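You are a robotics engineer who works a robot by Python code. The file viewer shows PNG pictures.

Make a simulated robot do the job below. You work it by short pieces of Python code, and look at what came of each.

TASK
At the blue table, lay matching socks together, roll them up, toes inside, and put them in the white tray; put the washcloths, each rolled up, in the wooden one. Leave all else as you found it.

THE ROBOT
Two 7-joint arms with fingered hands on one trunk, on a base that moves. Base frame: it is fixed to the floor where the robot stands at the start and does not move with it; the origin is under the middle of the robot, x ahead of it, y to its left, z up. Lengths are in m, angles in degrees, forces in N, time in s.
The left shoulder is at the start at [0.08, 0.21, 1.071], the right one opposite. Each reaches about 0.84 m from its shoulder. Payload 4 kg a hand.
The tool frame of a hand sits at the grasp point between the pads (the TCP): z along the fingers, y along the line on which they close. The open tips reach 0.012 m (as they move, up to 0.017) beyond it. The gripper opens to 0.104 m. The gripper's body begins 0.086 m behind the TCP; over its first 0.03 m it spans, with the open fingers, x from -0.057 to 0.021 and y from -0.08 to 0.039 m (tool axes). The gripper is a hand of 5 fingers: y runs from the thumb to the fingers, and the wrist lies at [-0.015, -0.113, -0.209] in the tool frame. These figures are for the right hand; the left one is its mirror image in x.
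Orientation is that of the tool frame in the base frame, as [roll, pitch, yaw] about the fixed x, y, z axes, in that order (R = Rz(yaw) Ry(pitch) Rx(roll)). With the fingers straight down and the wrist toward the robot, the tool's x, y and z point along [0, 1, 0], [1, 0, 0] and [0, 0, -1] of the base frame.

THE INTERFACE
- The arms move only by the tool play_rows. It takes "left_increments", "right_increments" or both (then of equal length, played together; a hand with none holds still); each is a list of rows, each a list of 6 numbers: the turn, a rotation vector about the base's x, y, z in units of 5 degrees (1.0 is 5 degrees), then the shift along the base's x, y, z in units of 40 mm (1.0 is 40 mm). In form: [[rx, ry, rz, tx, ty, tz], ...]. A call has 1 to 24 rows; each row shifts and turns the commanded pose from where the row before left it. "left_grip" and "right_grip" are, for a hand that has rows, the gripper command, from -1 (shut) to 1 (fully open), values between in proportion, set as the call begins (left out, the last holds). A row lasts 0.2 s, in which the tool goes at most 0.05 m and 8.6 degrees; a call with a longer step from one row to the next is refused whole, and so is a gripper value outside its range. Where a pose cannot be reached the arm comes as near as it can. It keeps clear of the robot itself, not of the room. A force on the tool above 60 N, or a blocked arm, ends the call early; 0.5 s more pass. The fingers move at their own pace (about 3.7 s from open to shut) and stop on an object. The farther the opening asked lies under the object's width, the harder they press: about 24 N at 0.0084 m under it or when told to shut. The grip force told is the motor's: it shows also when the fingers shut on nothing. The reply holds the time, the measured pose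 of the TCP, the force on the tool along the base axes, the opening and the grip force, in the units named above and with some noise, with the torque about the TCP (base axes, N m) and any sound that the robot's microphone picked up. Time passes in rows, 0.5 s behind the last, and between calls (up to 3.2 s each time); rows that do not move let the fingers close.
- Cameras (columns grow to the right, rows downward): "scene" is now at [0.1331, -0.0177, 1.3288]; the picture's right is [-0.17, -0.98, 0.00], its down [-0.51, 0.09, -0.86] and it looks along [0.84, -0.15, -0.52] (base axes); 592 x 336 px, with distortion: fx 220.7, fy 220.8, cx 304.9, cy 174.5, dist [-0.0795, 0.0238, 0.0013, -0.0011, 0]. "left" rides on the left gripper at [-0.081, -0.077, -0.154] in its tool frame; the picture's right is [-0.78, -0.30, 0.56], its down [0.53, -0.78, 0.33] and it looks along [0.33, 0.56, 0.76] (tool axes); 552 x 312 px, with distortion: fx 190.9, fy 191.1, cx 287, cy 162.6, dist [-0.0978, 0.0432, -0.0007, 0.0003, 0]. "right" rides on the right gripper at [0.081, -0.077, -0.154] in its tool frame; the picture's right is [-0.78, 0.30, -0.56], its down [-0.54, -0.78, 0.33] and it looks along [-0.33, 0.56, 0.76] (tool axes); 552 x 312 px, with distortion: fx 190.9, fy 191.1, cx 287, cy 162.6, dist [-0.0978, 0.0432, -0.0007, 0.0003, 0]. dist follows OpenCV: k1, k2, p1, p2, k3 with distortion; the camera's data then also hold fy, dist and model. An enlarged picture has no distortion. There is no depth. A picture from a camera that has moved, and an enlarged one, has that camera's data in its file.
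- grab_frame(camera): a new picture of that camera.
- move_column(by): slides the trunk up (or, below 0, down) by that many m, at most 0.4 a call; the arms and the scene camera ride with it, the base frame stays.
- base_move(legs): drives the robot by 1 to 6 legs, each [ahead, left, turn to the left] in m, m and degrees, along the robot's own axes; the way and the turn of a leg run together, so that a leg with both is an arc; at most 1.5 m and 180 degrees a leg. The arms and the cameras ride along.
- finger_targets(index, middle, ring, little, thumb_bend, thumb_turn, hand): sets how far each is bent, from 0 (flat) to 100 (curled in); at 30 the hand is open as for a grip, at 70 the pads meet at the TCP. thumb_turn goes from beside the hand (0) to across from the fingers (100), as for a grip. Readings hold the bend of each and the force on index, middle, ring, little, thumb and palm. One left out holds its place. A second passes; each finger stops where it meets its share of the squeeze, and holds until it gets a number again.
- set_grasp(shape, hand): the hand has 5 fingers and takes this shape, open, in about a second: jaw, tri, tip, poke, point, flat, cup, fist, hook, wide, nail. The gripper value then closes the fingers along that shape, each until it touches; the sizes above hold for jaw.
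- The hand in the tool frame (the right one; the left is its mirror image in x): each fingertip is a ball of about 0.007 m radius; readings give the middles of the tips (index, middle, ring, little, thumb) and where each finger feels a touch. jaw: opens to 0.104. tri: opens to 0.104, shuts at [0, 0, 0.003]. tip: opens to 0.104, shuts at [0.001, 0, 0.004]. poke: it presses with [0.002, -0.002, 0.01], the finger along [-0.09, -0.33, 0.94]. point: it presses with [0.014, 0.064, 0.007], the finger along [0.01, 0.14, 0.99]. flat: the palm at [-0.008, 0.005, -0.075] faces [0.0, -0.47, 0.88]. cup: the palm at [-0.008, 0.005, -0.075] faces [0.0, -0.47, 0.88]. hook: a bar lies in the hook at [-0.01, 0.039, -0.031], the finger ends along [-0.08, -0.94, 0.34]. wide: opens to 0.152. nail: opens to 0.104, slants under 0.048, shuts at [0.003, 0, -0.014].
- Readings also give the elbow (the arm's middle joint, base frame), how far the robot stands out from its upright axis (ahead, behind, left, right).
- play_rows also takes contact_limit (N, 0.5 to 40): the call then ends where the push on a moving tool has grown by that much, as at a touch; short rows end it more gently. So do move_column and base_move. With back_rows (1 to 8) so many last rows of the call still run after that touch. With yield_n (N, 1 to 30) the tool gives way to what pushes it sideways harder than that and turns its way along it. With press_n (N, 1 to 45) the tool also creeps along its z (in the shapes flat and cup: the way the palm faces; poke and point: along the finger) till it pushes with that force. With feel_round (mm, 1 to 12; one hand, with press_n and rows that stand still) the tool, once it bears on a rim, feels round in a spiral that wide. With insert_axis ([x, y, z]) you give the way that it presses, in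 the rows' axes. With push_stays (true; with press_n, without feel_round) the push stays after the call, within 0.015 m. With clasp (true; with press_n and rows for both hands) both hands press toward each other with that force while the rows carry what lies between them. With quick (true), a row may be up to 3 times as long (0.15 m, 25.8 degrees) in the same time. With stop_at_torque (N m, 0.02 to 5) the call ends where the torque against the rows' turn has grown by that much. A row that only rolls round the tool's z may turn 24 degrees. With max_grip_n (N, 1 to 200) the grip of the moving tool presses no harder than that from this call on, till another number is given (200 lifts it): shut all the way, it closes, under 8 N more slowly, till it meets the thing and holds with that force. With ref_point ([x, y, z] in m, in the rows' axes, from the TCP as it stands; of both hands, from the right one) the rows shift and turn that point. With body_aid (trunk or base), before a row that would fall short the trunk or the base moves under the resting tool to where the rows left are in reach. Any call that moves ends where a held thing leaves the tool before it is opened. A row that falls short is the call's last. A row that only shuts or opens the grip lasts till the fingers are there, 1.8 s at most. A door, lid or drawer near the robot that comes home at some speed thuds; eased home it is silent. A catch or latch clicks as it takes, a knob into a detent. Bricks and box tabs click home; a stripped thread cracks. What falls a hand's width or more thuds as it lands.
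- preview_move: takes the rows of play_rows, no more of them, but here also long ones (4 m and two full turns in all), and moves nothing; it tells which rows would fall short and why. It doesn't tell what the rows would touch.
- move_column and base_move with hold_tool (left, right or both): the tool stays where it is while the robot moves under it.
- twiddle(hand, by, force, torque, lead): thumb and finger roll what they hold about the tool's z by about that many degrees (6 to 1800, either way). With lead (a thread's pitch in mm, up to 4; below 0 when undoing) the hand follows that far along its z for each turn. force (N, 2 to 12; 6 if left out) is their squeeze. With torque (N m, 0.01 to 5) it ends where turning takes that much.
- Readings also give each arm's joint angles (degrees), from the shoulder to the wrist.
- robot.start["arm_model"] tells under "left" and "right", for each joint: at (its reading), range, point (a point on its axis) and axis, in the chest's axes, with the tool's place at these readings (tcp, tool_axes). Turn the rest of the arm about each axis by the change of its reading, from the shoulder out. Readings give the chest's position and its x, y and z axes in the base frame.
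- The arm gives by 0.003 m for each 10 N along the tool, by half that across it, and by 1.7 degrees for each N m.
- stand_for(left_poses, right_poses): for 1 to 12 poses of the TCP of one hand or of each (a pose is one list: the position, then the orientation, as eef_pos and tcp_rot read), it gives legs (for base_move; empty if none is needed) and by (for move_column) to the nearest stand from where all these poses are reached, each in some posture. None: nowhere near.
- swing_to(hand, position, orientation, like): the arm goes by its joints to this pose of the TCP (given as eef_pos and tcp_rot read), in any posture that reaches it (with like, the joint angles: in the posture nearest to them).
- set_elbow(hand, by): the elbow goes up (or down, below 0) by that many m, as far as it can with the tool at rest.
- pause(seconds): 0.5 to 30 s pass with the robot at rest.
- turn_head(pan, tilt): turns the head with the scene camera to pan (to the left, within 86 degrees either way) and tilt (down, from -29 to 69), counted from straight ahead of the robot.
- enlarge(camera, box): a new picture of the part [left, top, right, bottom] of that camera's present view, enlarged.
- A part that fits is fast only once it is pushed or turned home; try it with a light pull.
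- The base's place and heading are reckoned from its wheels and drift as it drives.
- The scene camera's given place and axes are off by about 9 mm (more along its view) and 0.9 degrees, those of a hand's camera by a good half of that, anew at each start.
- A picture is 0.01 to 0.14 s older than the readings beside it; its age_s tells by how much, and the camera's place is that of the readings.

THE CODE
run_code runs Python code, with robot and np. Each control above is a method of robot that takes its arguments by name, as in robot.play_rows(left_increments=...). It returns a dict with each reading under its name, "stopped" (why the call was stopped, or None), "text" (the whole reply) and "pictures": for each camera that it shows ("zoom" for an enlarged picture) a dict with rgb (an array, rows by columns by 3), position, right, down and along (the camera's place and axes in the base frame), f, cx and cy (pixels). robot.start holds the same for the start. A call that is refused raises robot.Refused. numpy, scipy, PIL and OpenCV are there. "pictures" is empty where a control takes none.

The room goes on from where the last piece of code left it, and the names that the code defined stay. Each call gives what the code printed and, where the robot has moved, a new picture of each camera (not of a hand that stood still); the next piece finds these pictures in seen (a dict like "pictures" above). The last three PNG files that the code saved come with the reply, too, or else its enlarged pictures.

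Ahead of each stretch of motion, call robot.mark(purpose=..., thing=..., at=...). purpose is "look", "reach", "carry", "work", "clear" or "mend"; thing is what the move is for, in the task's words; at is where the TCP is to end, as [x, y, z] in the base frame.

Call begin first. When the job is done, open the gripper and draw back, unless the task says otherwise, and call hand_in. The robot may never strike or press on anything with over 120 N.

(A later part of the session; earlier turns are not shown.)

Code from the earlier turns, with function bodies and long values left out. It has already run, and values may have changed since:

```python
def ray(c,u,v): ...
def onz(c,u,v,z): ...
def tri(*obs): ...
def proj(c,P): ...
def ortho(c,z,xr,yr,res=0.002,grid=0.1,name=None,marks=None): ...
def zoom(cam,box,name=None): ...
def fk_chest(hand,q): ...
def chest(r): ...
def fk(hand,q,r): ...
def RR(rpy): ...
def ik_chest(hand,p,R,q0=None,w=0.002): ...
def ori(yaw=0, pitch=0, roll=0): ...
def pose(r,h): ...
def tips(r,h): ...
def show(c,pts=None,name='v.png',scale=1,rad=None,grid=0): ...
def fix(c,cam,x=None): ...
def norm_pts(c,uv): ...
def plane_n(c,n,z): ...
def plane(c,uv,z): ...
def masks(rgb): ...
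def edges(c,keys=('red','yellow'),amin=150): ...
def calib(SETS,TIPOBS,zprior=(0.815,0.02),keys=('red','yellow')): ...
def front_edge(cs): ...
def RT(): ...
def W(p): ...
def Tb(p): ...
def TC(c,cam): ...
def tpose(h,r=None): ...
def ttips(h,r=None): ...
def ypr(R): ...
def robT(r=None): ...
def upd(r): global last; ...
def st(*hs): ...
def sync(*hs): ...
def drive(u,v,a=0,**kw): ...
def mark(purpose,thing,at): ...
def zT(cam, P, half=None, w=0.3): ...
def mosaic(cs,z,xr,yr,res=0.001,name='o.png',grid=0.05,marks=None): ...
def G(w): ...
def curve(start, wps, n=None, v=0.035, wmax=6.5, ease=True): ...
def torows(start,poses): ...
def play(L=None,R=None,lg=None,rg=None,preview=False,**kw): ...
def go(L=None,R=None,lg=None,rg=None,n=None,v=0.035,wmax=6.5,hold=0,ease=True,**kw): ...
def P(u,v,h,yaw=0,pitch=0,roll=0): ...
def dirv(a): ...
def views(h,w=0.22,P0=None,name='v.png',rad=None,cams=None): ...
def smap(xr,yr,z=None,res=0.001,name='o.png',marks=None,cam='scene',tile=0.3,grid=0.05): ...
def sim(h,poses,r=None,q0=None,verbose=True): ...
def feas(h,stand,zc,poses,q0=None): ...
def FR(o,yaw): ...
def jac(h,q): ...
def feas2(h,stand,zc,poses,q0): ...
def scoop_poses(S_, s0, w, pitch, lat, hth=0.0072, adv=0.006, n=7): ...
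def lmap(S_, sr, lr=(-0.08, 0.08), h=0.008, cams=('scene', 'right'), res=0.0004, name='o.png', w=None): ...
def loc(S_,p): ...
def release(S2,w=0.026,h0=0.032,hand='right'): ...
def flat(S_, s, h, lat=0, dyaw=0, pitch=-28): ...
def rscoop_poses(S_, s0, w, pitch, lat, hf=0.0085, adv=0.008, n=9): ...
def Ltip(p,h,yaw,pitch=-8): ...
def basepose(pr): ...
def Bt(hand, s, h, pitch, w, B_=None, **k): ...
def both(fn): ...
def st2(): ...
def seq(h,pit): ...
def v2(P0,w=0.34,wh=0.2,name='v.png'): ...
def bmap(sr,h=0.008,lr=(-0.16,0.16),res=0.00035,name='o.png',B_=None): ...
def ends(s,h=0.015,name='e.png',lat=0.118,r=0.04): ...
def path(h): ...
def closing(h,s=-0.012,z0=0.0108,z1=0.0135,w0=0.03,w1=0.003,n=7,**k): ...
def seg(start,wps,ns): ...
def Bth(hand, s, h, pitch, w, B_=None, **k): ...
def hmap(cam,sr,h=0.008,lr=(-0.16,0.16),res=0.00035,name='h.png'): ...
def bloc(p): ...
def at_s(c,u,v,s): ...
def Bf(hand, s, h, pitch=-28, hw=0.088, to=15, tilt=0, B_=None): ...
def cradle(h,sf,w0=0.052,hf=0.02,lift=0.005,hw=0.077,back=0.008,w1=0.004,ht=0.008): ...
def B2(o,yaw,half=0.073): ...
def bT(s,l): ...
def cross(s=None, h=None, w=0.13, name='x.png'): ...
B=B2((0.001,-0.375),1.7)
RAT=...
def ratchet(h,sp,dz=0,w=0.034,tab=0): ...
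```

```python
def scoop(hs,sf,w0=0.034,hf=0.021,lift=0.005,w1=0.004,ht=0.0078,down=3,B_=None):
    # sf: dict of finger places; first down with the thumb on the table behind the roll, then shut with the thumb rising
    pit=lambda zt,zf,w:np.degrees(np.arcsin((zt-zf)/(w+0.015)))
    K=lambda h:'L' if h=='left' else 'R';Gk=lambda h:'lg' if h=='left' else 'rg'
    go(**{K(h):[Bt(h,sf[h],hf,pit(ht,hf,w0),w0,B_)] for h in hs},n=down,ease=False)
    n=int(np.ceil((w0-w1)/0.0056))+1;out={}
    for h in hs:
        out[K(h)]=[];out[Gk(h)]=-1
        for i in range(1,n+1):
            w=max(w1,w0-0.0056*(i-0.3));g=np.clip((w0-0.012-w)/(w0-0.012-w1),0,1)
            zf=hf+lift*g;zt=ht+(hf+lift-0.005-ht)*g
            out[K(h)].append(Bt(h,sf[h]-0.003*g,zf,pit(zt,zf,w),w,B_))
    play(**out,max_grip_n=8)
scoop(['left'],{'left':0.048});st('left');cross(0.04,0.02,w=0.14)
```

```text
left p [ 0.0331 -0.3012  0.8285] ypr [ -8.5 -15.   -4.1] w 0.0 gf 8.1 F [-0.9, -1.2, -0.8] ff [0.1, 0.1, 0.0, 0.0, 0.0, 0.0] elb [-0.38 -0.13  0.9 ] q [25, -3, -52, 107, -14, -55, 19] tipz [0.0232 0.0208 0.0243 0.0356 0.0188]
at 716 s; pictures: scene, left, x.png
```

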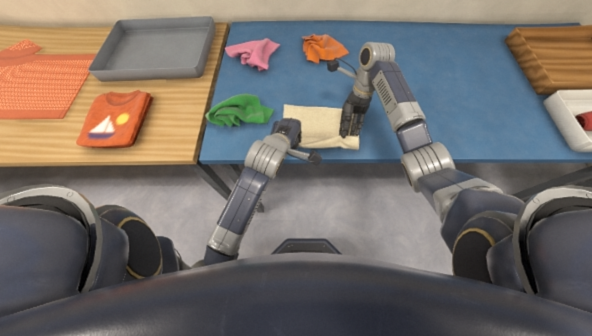

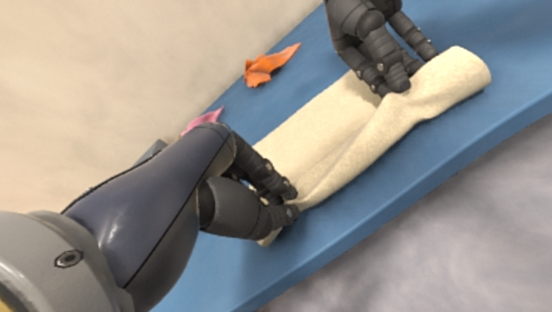

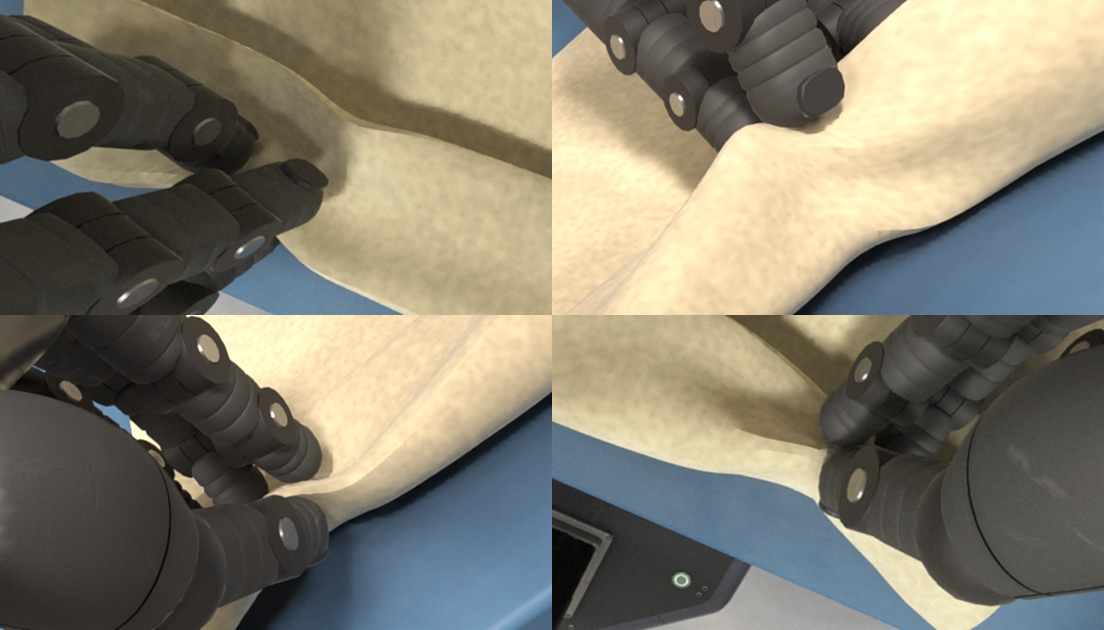

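```python
ratchet('right',0.06,dz=0.001);st('right')
hmap('left',(-0.02,0.12),h=0.012);bmap((-0.02,0.12),h=0.012);cross(0.04,0.015,w=0.16)
```

```text
right p [ 0.0288 -0.4479  0.8434] ypr [11.9 -9.1  5.3] w 0.0349 gf 0.2 F [-0.3, 1.1, 0.4] ff [0.1, 0.0, 0.1, 0.0, 0.1, 0.0] elb [-0.38 -0.54  0.9 ] q [38, -3, -45, 114, 6, -66, -3] tipz [0.0416 0.0398 0.0432 0.0546 0.0348]
at 718 s; pictures: scene, right, h.png, o.png, x.png
```

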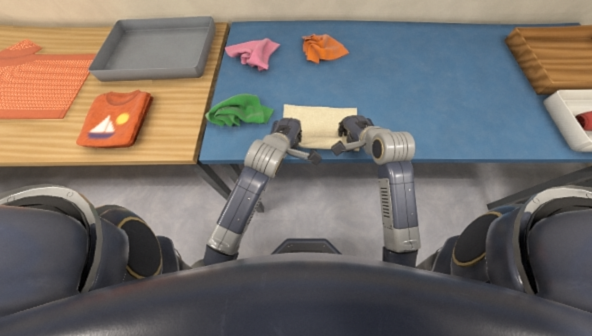

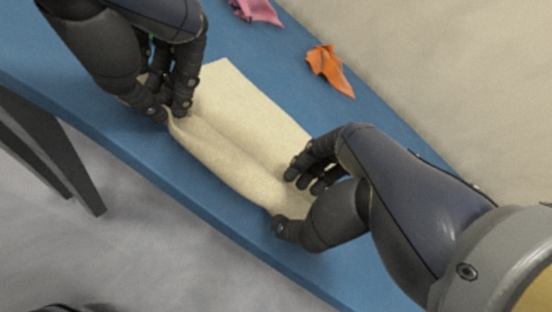

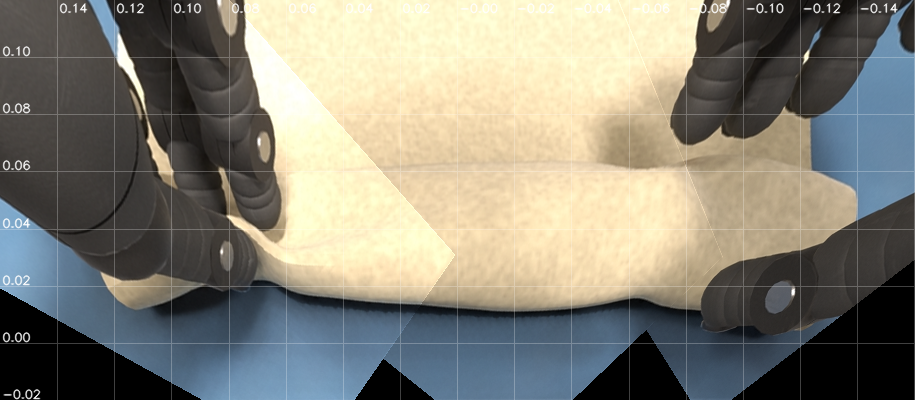

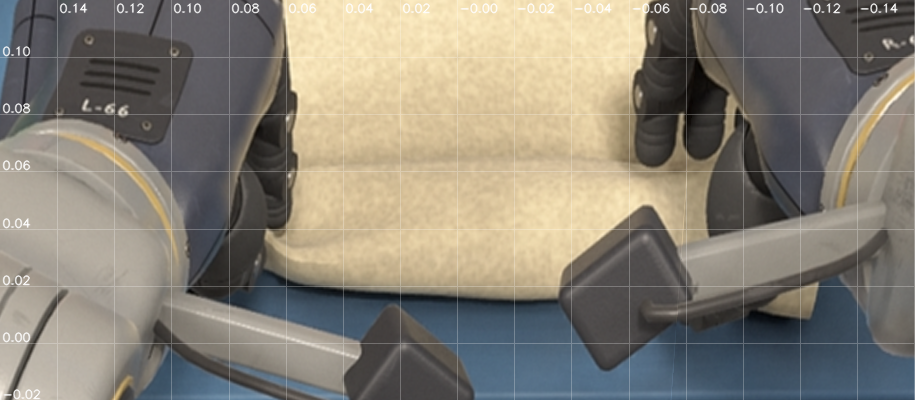

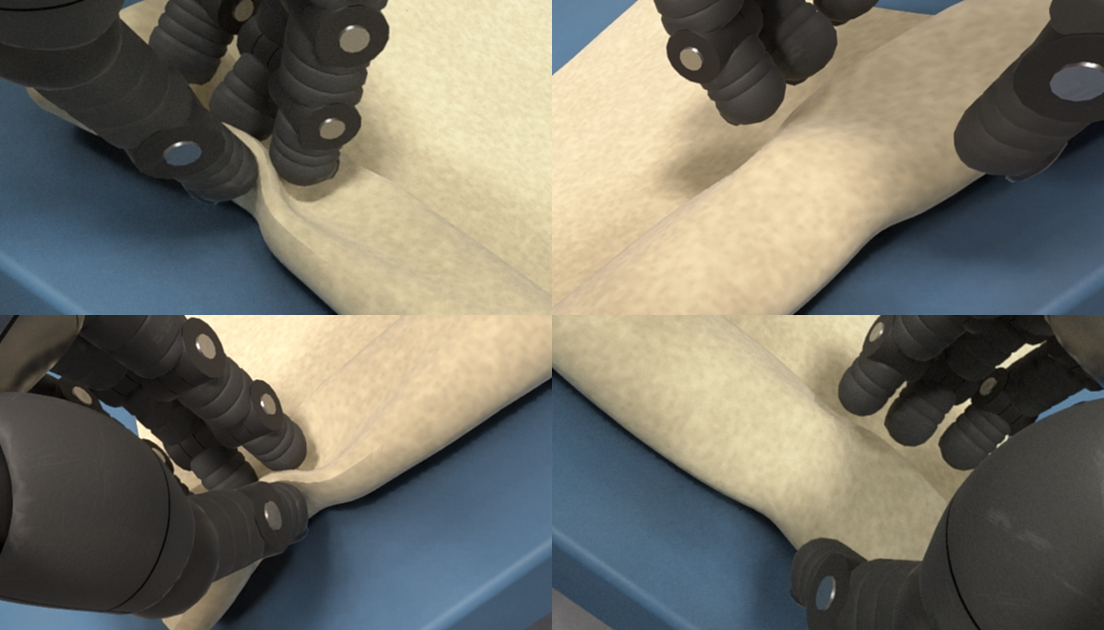

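```python
scoop(['right'],{'right':0.043},hf=0.0205,ht=0.0083);st('right');cross(0.035,0.02,w=0.14)
```

```text
right p [ 0.0323 -0.4472  0.8296] ypr [ 11.9 -15.2   4.4] w 0.0 gf 8.3 F [-0.9, 0.8, 2.0] ff [0.0, 0.0, 0.0, 0.1, 0.0, 0.1] elb [-0.41 -0.52  0.91] q [38, -11, -41, 113, 6, -54, -12] tipz [0.0259 0.0226 0.025  0.0361 0.0197]
at 721 s; pictures: scene, right, x.png
```

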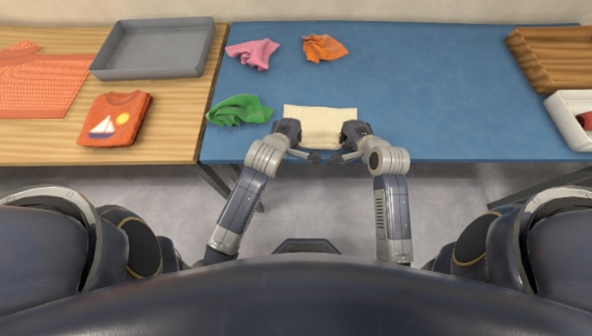

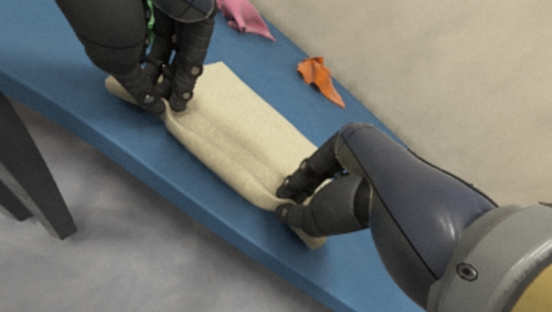

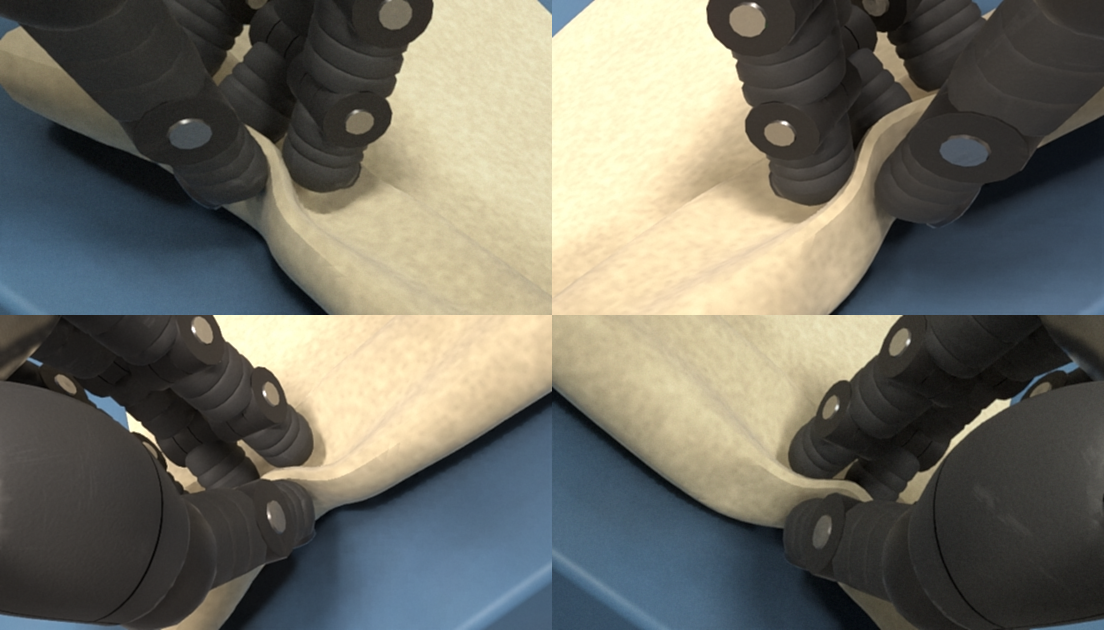

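```python
go(**both(lambda h:[B(h,0.041,0.036,0,hw=0.074),B(h,0.054,0.043,20,hw=0.074),B(h,0.071,0.041,38,hw=0.074),B(h,0.086,0.033,48,hw=0.074),B(h,0.091,0.029,51,hw=0.074)]),v=0.01,wmax=7);st2()
bmap((0.0,0.22),h=0.012,res=0.0004);cross(w=0.18);ends(0.07,0.018,lat=0.125)
```

```text
left p [ 0.089  -0.2978  0.83  ] ypr [  1.7  51.  -12.5] w 0.0 gf 8.2 F [-1.2, 0.0, 1.1] ff [0.1, 0.1, 0.0, 0.0, 0.0, 0.0] elb [-0.11 -0.12  1.02] q [-2, 58, -34, 38, 43, -99, 32] tipz [0.0248 0.0228 0.0242 0.0286 0.0354]
right p [ 0.0935 -0.446   0.8314] ypr [ 1.6 51.1 12.3] w 0.0 gf 7.6 F [-1.4, 0.6, 0.6] ff [0.1, 0.1, 0.0, 0.0, 0.0, 0.0] elb [-0.11 -0.59  1.02] q [9, 56, -35, 43, 42, -103, 25] tipz [0.0263 0.0241 0.026  0.0294 0.0372]
at 725 s; pictures: scene, right, left, o.png, x.png, e.png
```

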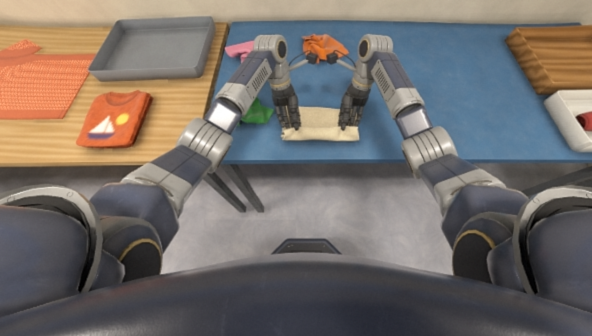

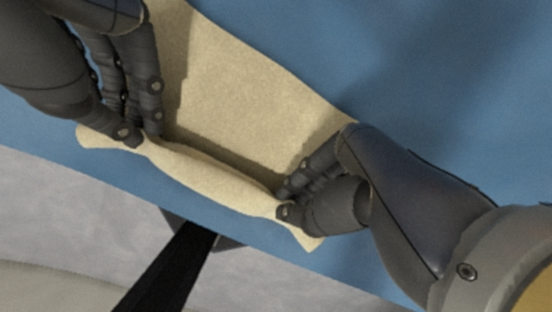

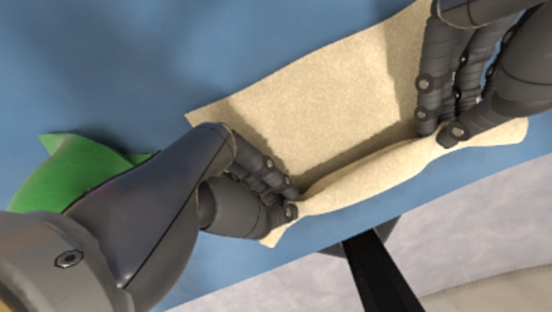

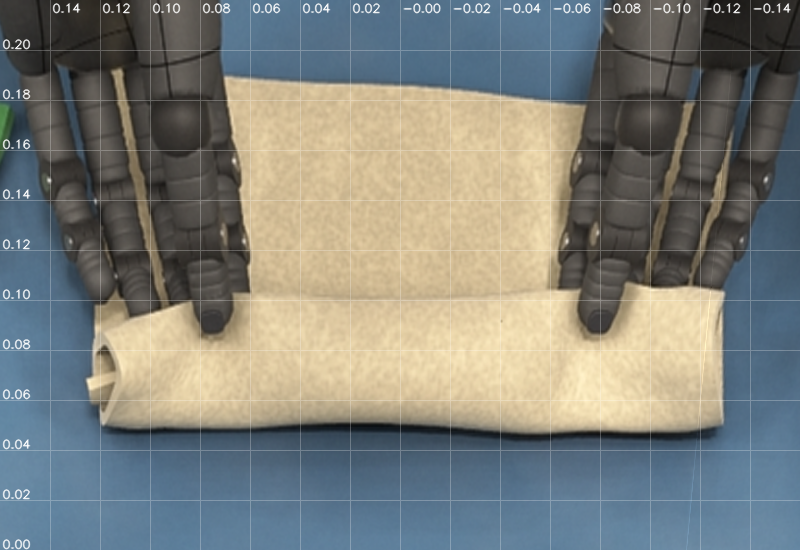

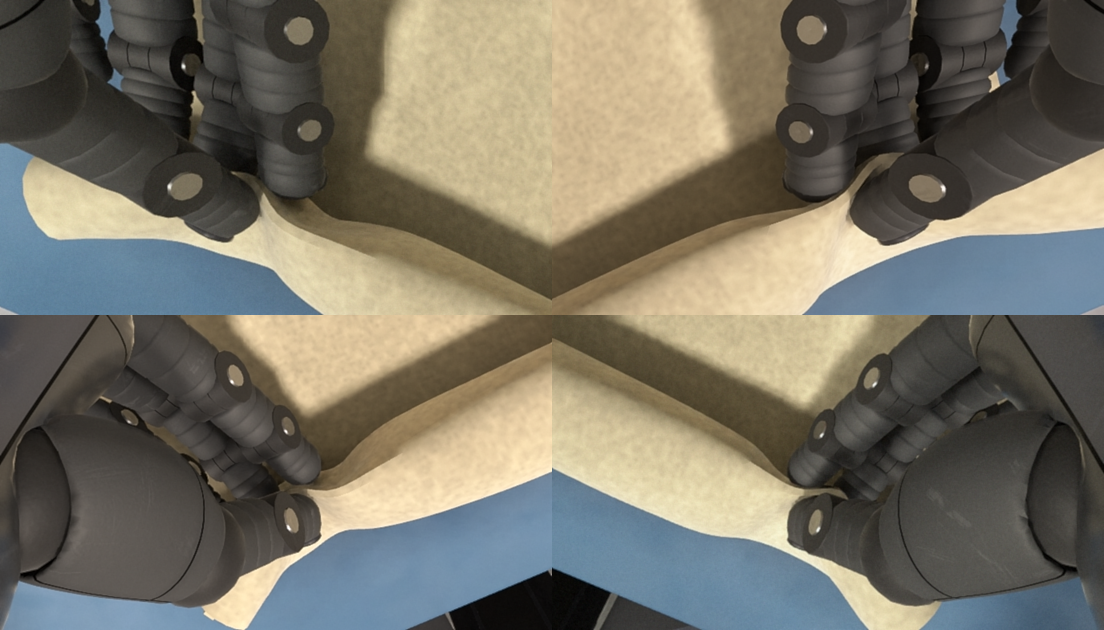

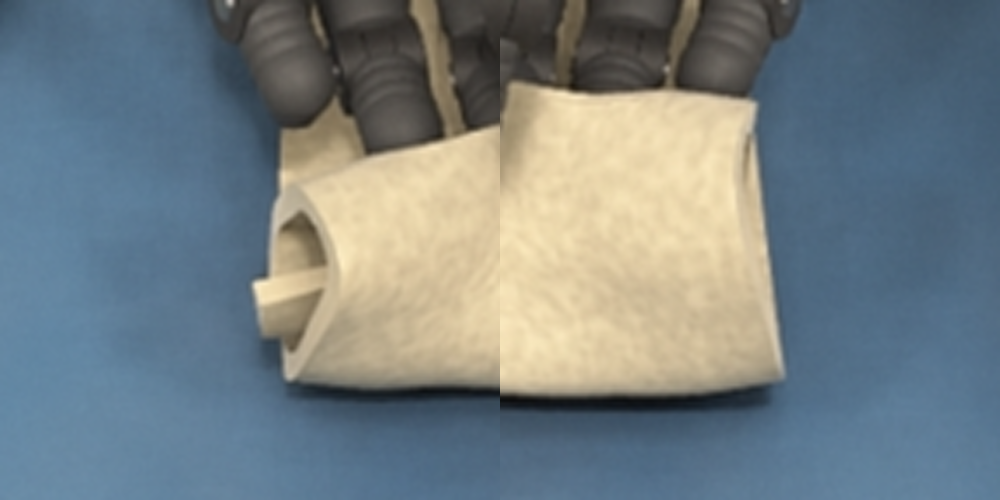

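```python
ratchet('left',0.091,tab=0.008,dz=0.001);st('left')
hmap('right',(0.02,0.14),h=0.014);bmap((0.02,0.14),h=0.012)
```

```text
left p [ 0.0551 -0.2999  0.8423] ypr [-8.2 -9.1 -5.4] w 0.033 gf 0.0 F [-0.6, -1.0, -0.1] ff [0.0, 0.0, 0.0, 0.1, 0.1, 0.1] elb [-0.31 -0.09  0.9 ] q [26, 12, -57, 104, -4, -67, 27] tipz [0.0412 0.0393 0.0424 0.0525 0.0336]
at 727 s; pictures: scene, left, h.png, o.png
```

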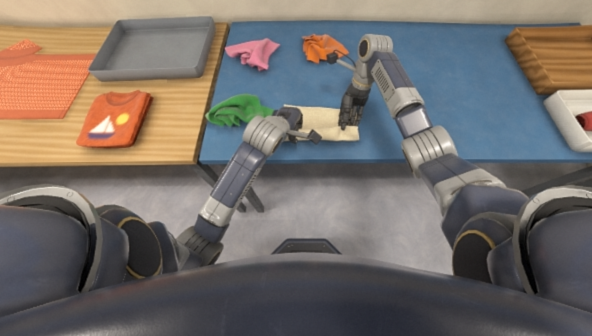

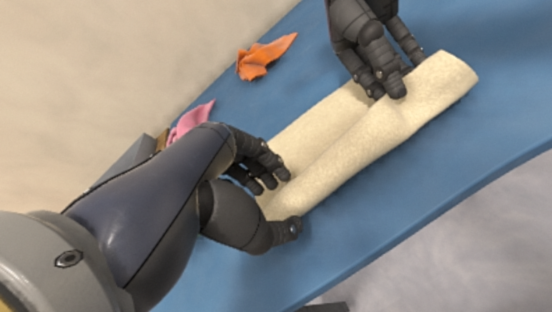

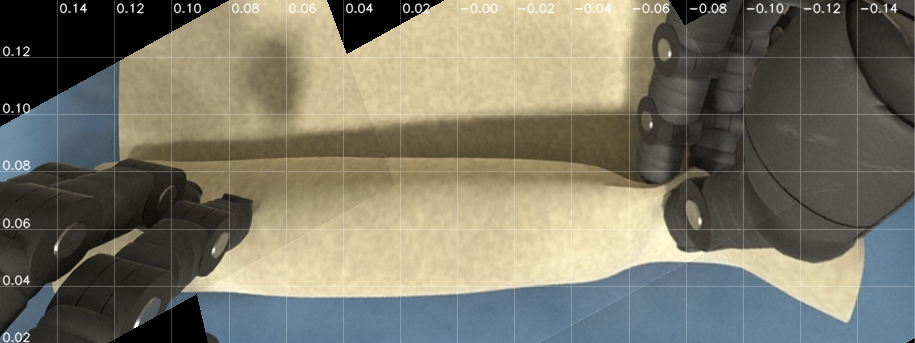

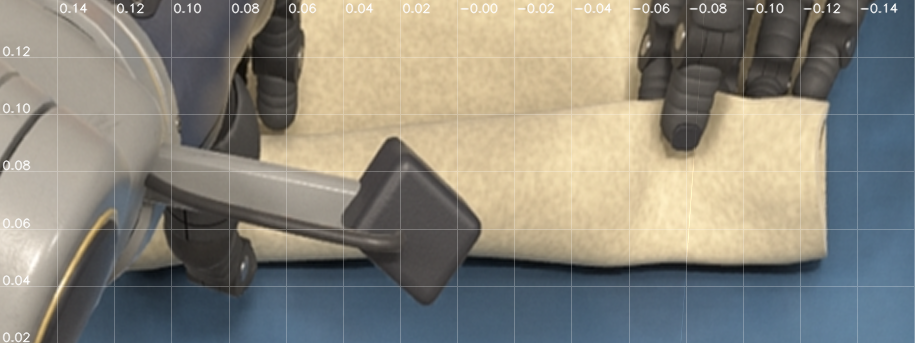

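```python
scoop(['left'],{'left':0.075},hf=0.023);st('left')
ratchet('right',0.091,tab=0.012,dz=0.002);st('right')
hmap('left',(0.02,0.14),h=0.012);cross(0.065,0.018,w=0.16)
```

```text
left p [ 0.0597 -0.2995  0.8306] ypr [ -8.4 -15.1  -4.2] w 0.0 gf 8.0 F [-0.8, -1.3, 0.0] ff [0.0, 0.0, 0.1, 0.0, 0.0, 0.0] elb [-0.35 -0.11  0.9 ] q [28, 5, -57, 103, -10, -56, 23] tipz [0.0254 0.0247 0.0254 0.037  0.0213]
right p [ 0.0586 -0.446   0.8452] ypr [11.7 -9.2  5.4] w 0.0321 gf 0.0 F [-0.9, 0.7, -0.2] ff [0.0, 0.0, 0.0, 0.1, 0.0, 0.0] elb [-0.34 -0.57  0.9 ] q [39, 5, -50, 109, 8, -66, 3] tipz [0.044  0.0426 0.0448 0.0549 0.0368]
at 732 s; pictures: scene, right, left, h.png, x.png
```

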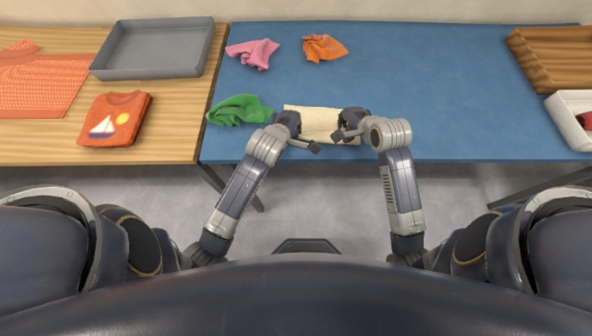

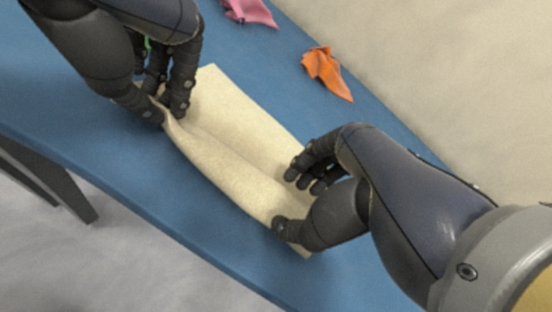

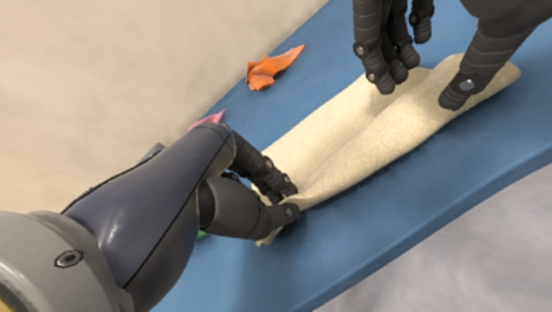

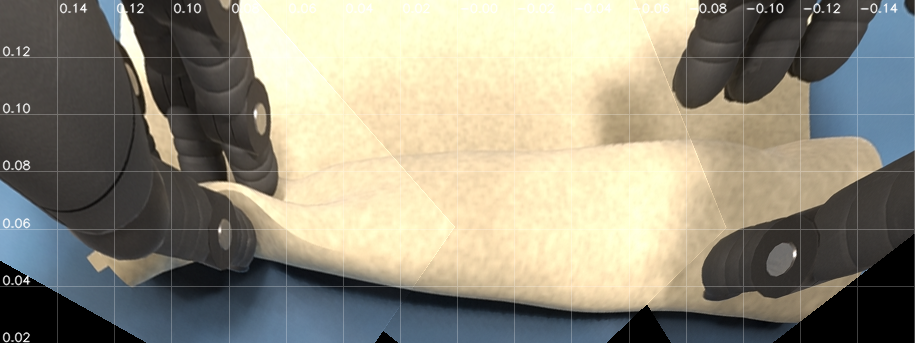

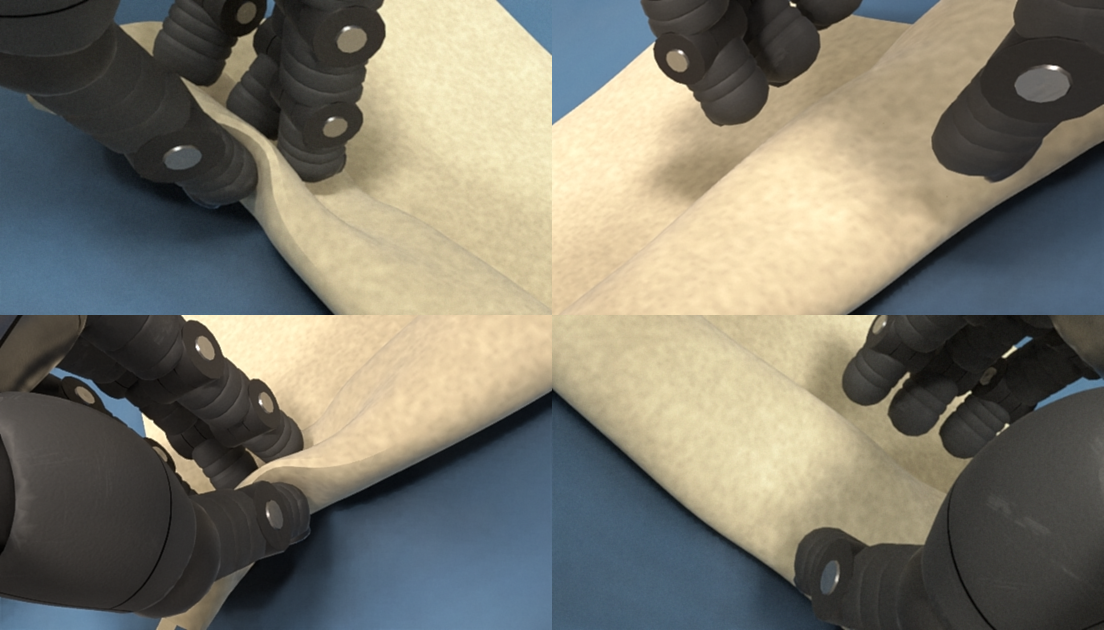

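```python
go(R=[Bt('right',0.062,0.038,-13,0.034)],n=2,ease=False)
scoop(['right'],{'right':0.061},hf=0.0215,ht=0.0083);st('right');cross(w=0.14,name='x0.png')
```

```text
right p [ 0.0504 -0.446   0.83  ] ypr [ 12.  -15.3   4.3] w 0.0 gf 8.4 F [0.0, 0.2, -0.4] ff [0.1, 0.1, 0.0, 0.0, 0.0, 0.0] elb [-0.39 -0.53  0.9 ] q [44, -7, -49, 110, 6, -54, -9] tipz [0.0242 0.024  0.0263 0.0367 0.0207]
at 736 s; pictures: scene, right, x0.png
```

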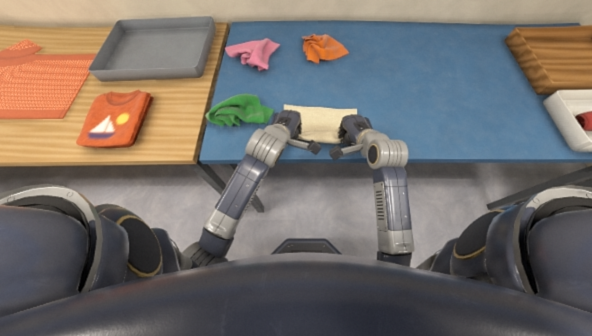

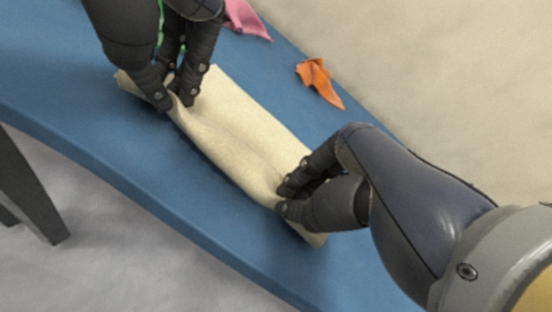

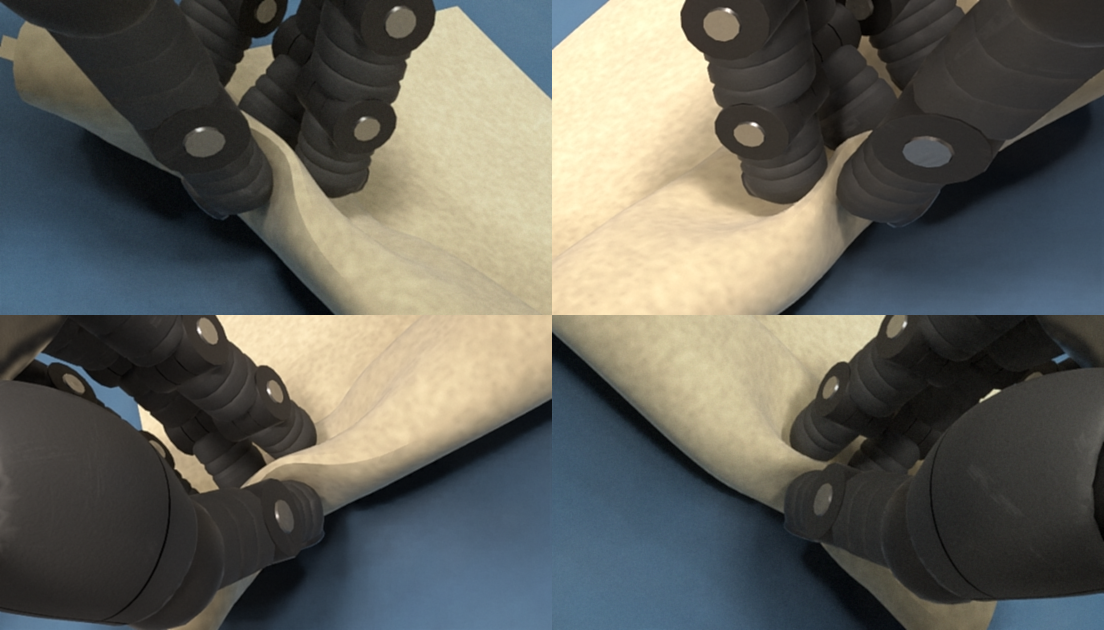

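```python
go(**both(lambda h:[B(h,0.04,0.038,-4,hw=0.074),B(h,0.05,0.046,18,hw=0.074),B(h,0.071,0.044,38,hw=0.074),B(h,0.087,0.035,48,hw=0.074),B(h,0.093,0.03,51,hw=0.074)]),v=0.011,wmax=7);st2()
bmap((0.0,0.2),h=0.012,res=0.0004);cross(w=0.18);ends(0.07,0.018,lat=0.125)
```

```text
left p [ 0.0908 -0.2979  0.8316] ypr [  1.8  51.2 -12.4] w 0.0 gf 8.0 F [-1.2, 1.0, 1.4] ff [0.1, 0.1, 0.1, 0.1, 0.2, 0.0] elb [-0.11 -0.12  1.03] q [-1, 59, -36, 38, 45, -99, 32] tipz [0.0256 0.0215 0.0259 0.0291 0.037 ]
right p [ 0.0957 -0.4465  0.8321] ypr [ 1.8 51.2 12.7] w 0.0 gf 8.1 F [0.3, -0.3, 1.0] ff [0.1, 0.0, 0.0, 0.1, 0.0, 0.1] elb [-0.1  -0.6   1.02] q [10, 57, -38, 42, 44, -102, 25] tipz [0.0254 0.024  0.0272 0.0303 0.0359]
at 739 s; pictures: scene, right, left, o.png, x.png, e.png
```

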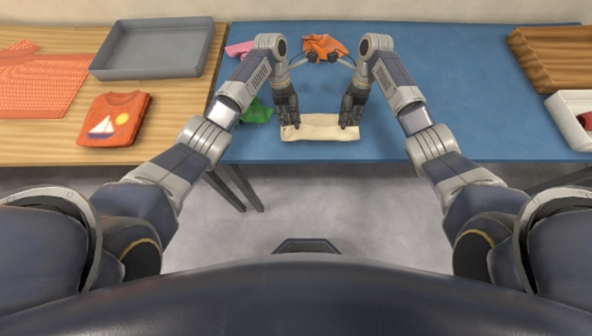

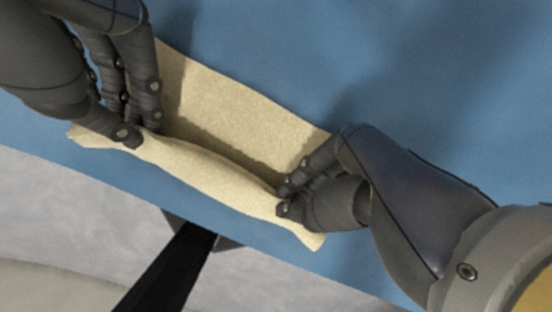

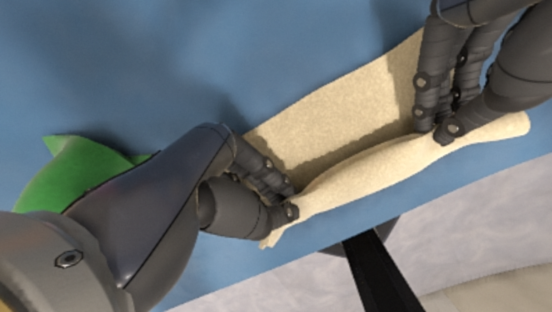

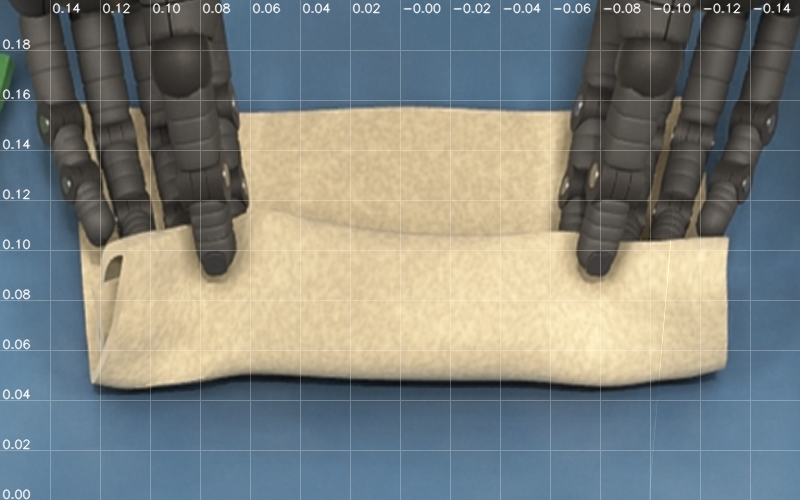

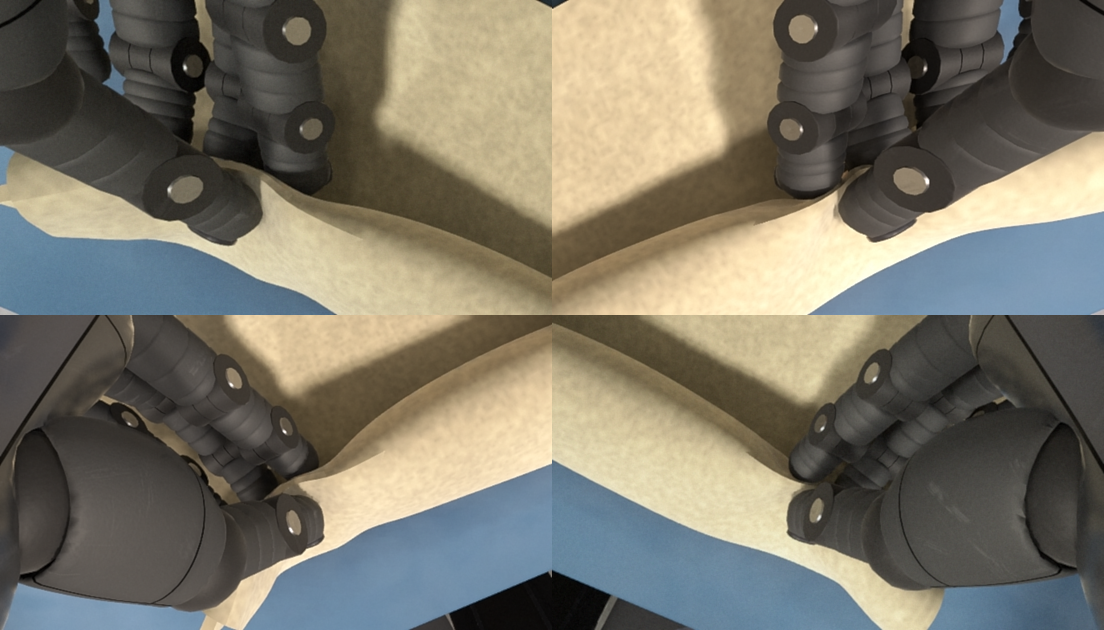

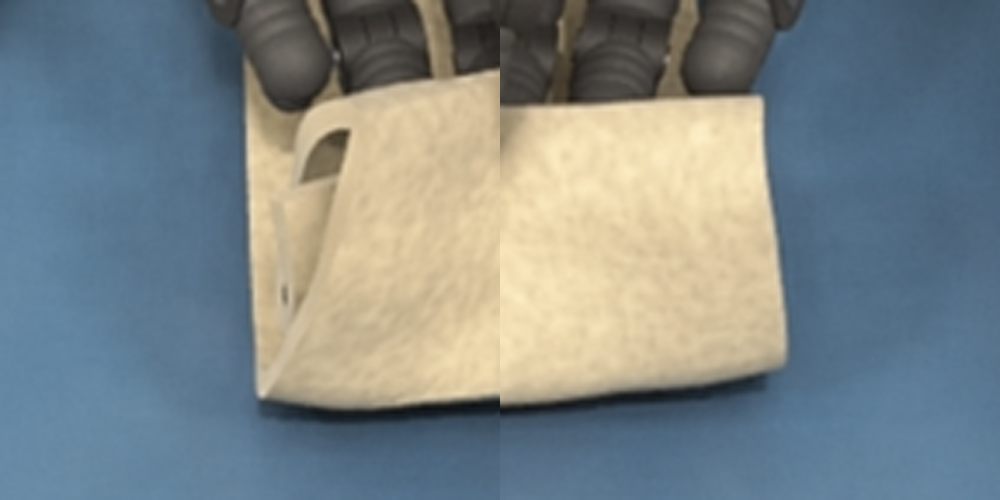

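```python
go(**both(lambda h:[B(h,0.083,0.03,51,hw=0.074)]),n=3)
ratchet('left',0.083,tab=0.014,dz=0.002);st('left')
hmap('right',(0.01,0.13),h=0.014);bmap((0.01,0.13),h=0.012)
```

```text
left p [ 0.0465 -0.2994  0.8435] ypr [-8.3 -8.9 -5.3] w 0.0339 gf 0.0 F [0.7, -0.2, -0.1] ff [0.0, 0.0, 0.0, 0.0, 0.0, 0.0] elb [-0.32 -0.09  0.9 ] q [29, 12, -60, 106, -4, -68, 27] tipz [0.0415 0.0413 0.0418 0.0529 0.0347]
at 742 s; pictures: scene, right, left, h.png, o.png
```

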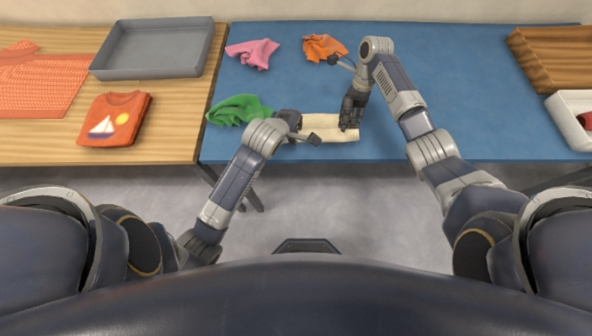

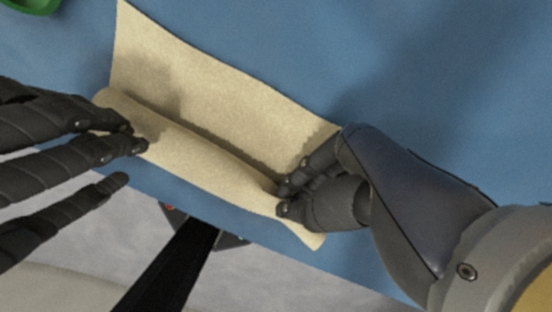

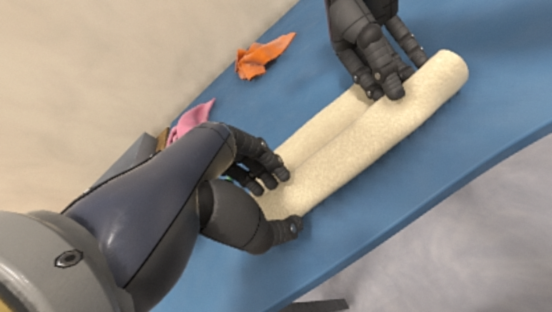

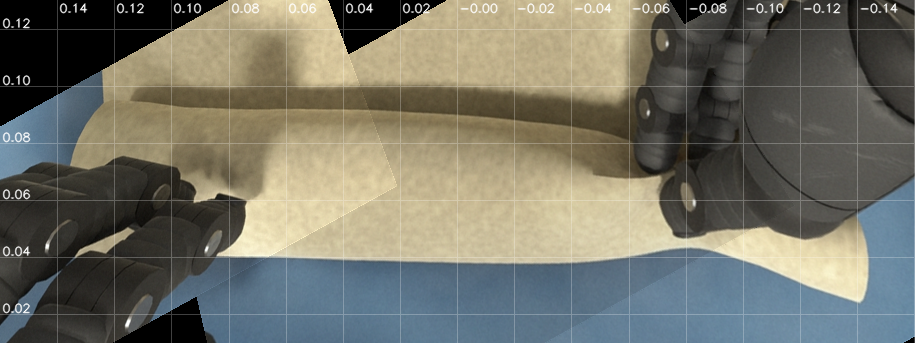

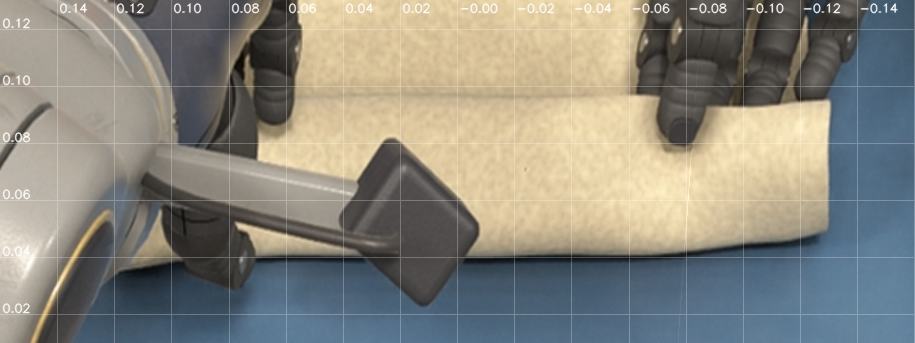

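```python
scoop(['left'],{'left':0.069},hf=0.022);st('left')
RAT[-2]=(-0.010,0.043,-1,0.034);RAT[-1]=(-0.014,0.04,-9,0.034)
ratchet('right',0.083,tab=0.01,dz=0.002);st('right')
hmap('left',(0.01,0.13),h=0.012);cross(0.06,0.018,w=0.16)
```

```text
left p [ 0.0539 -0.2998  0.8301] ypr [ -8.5 -15.1  -4.2] w 0.0 gf 3.8 F [0.6, -1.7, 0.5] ff [0.0, 0.0, 0.1, 0.0, 0.1, 0.0] elb [-0.35 -0.11  0.9 ] q [36, 4, -64, 104, -11, -56, 23] tipz [0.0246 0.024  0.025  0.0375 0.0198]
right p [ 0.0467 -0.4459  0.8451] ypr [11.9 -9.2  5.3] w 0.0328 gf 0.1 F [-0.6, 0.0, 1.3] ff [0.0, 0.1, 0.0, 0.0, 0.0, 0.0] elb [-0.35 -0.56  0.9 ] q [44, 2, -54, 111, 7, -66, 1] tipz [0.0432 0.042  0.0438 0.0558 0.0363]
at 748 s; pictures: scene, right, left, h.png, x.png
```

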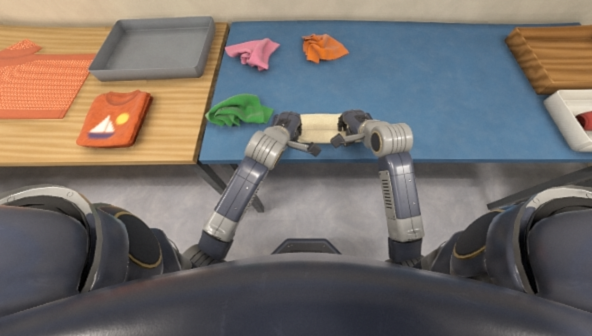

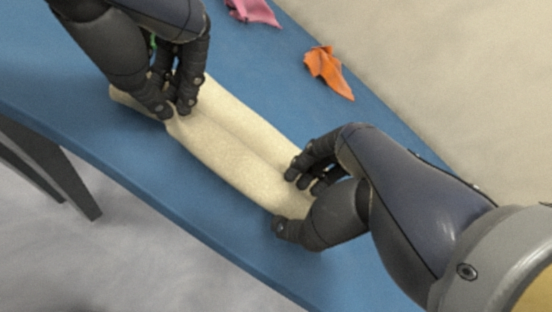

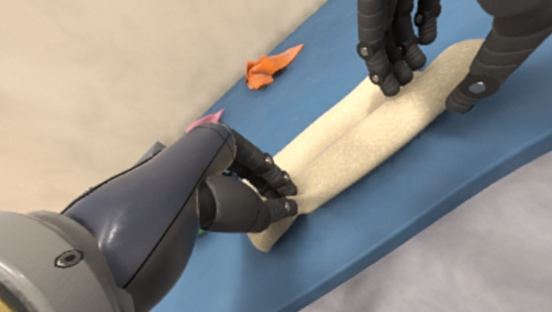

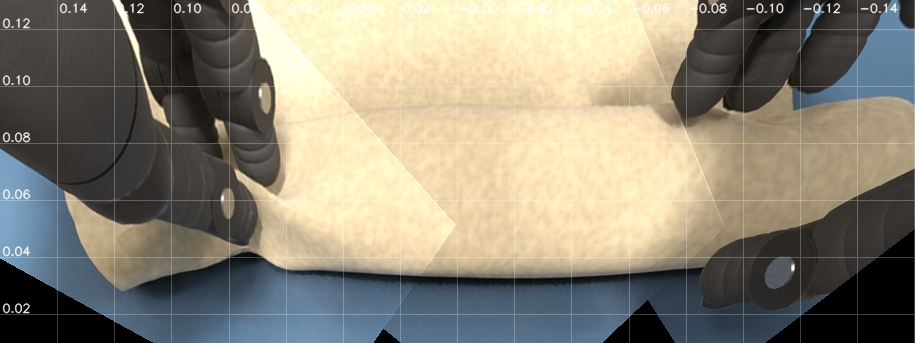

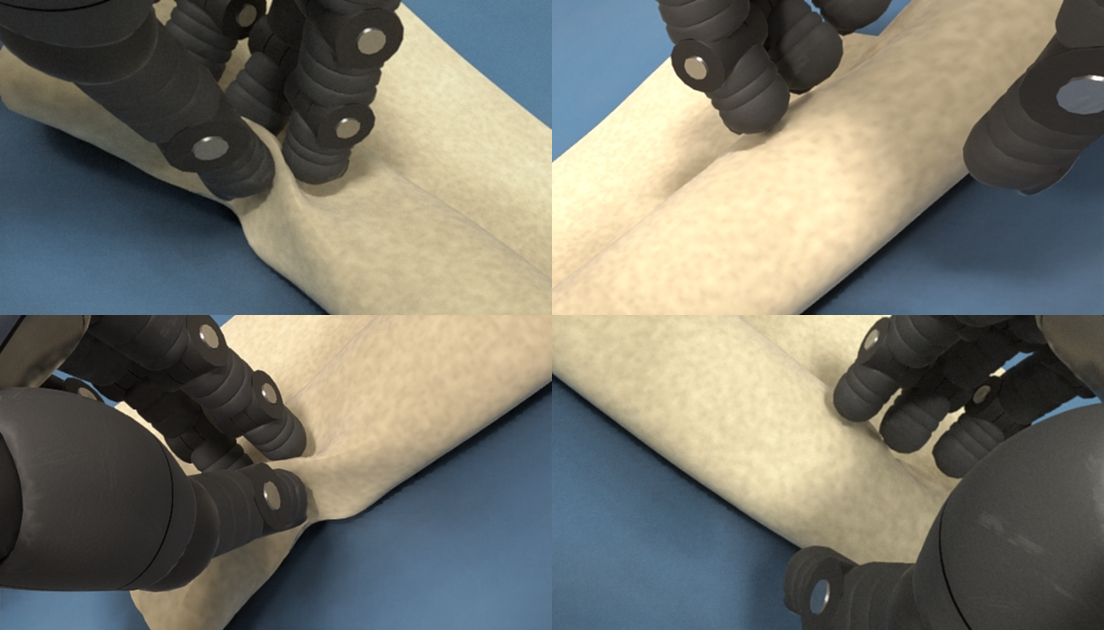

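```python
def scoop(hs,sf,w0=0.034,hf=0.021,lift=0.004,w1=0.004,ht=0.0078,down=3,B_=None,under=0.009):
    # sf: dict of finger places; first down with the thumb on the table behind the roll, then shut with the thumb rising late
    pit=lambda zt,zf,w:np.degrees(np.arcsin((zt-zf)/(w+0.015)))
    K=lambda h:'L' if h=='left' else 'R';Gk=lambda h:'lg' if h=='left' else 'rg'
    go(**{K(h):[Bt(h,sf[h],hf,pit(ht,hf,w0),w0,B_)] for h in hs},n=down,ease=False)
    n=int(np.ceil((w0-w1)/0.0056))+1;out={}
    for h in hs:
        out[K(h)]=[];out[Gk(h)]=-1
        for i in range(1,n+1):
            w=max(w1,w0-0.0056*(i-0.3));g=np.clip((w0-0.015-w)/(w0-0.015-w1),0,1)
            zf=hf+lift*g;zt=ht+(hf+lift-under-ht)*g
            out[K(h)].append(Bt(h,sf[h]-0.003*g,zf,pit(zt,zf,w),w,B_))
    play(**out,max_grip_n=8)
scoop(['right'],{'right':0.067},hf=0.022,ht=0.0083,under=0.008);st2();cross(w=0.14,name='x0.png')
```

```text
left p [ 0.0539 -0.2993  0.8298] ypr [ -8.5 -15.1  -4.2] w 0.0 gf 7.5 F [0.4, -2.0, 1.0] ff [0.0, 0.0, 0.0, 0.0, 0.0, 0.0] elb [-0.35 -0.11  0.9 ] q [36, 4, -64, 104, -11, -56, 23] tipz [0.0243 0.0235 0.0247 0.0372 0.0218]
right p [ 0.0566 -0.4462  0.8271] ypr [ 12.5 -24.5   2.5] w 0.0 gf 7.7 F [-0.9, 0.4, -0.5] ff [0.1, 0.0, 0.1, 0.0, 0.0, 0.0] elb [-0.42 -0.49  0.91] q [46, -16, -45, 108, 13, -39, -25] tipz [0.024  0.0225 0.024  0.035  0.015 ]
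at 751 s; pictures: scene, right, x0.png
```

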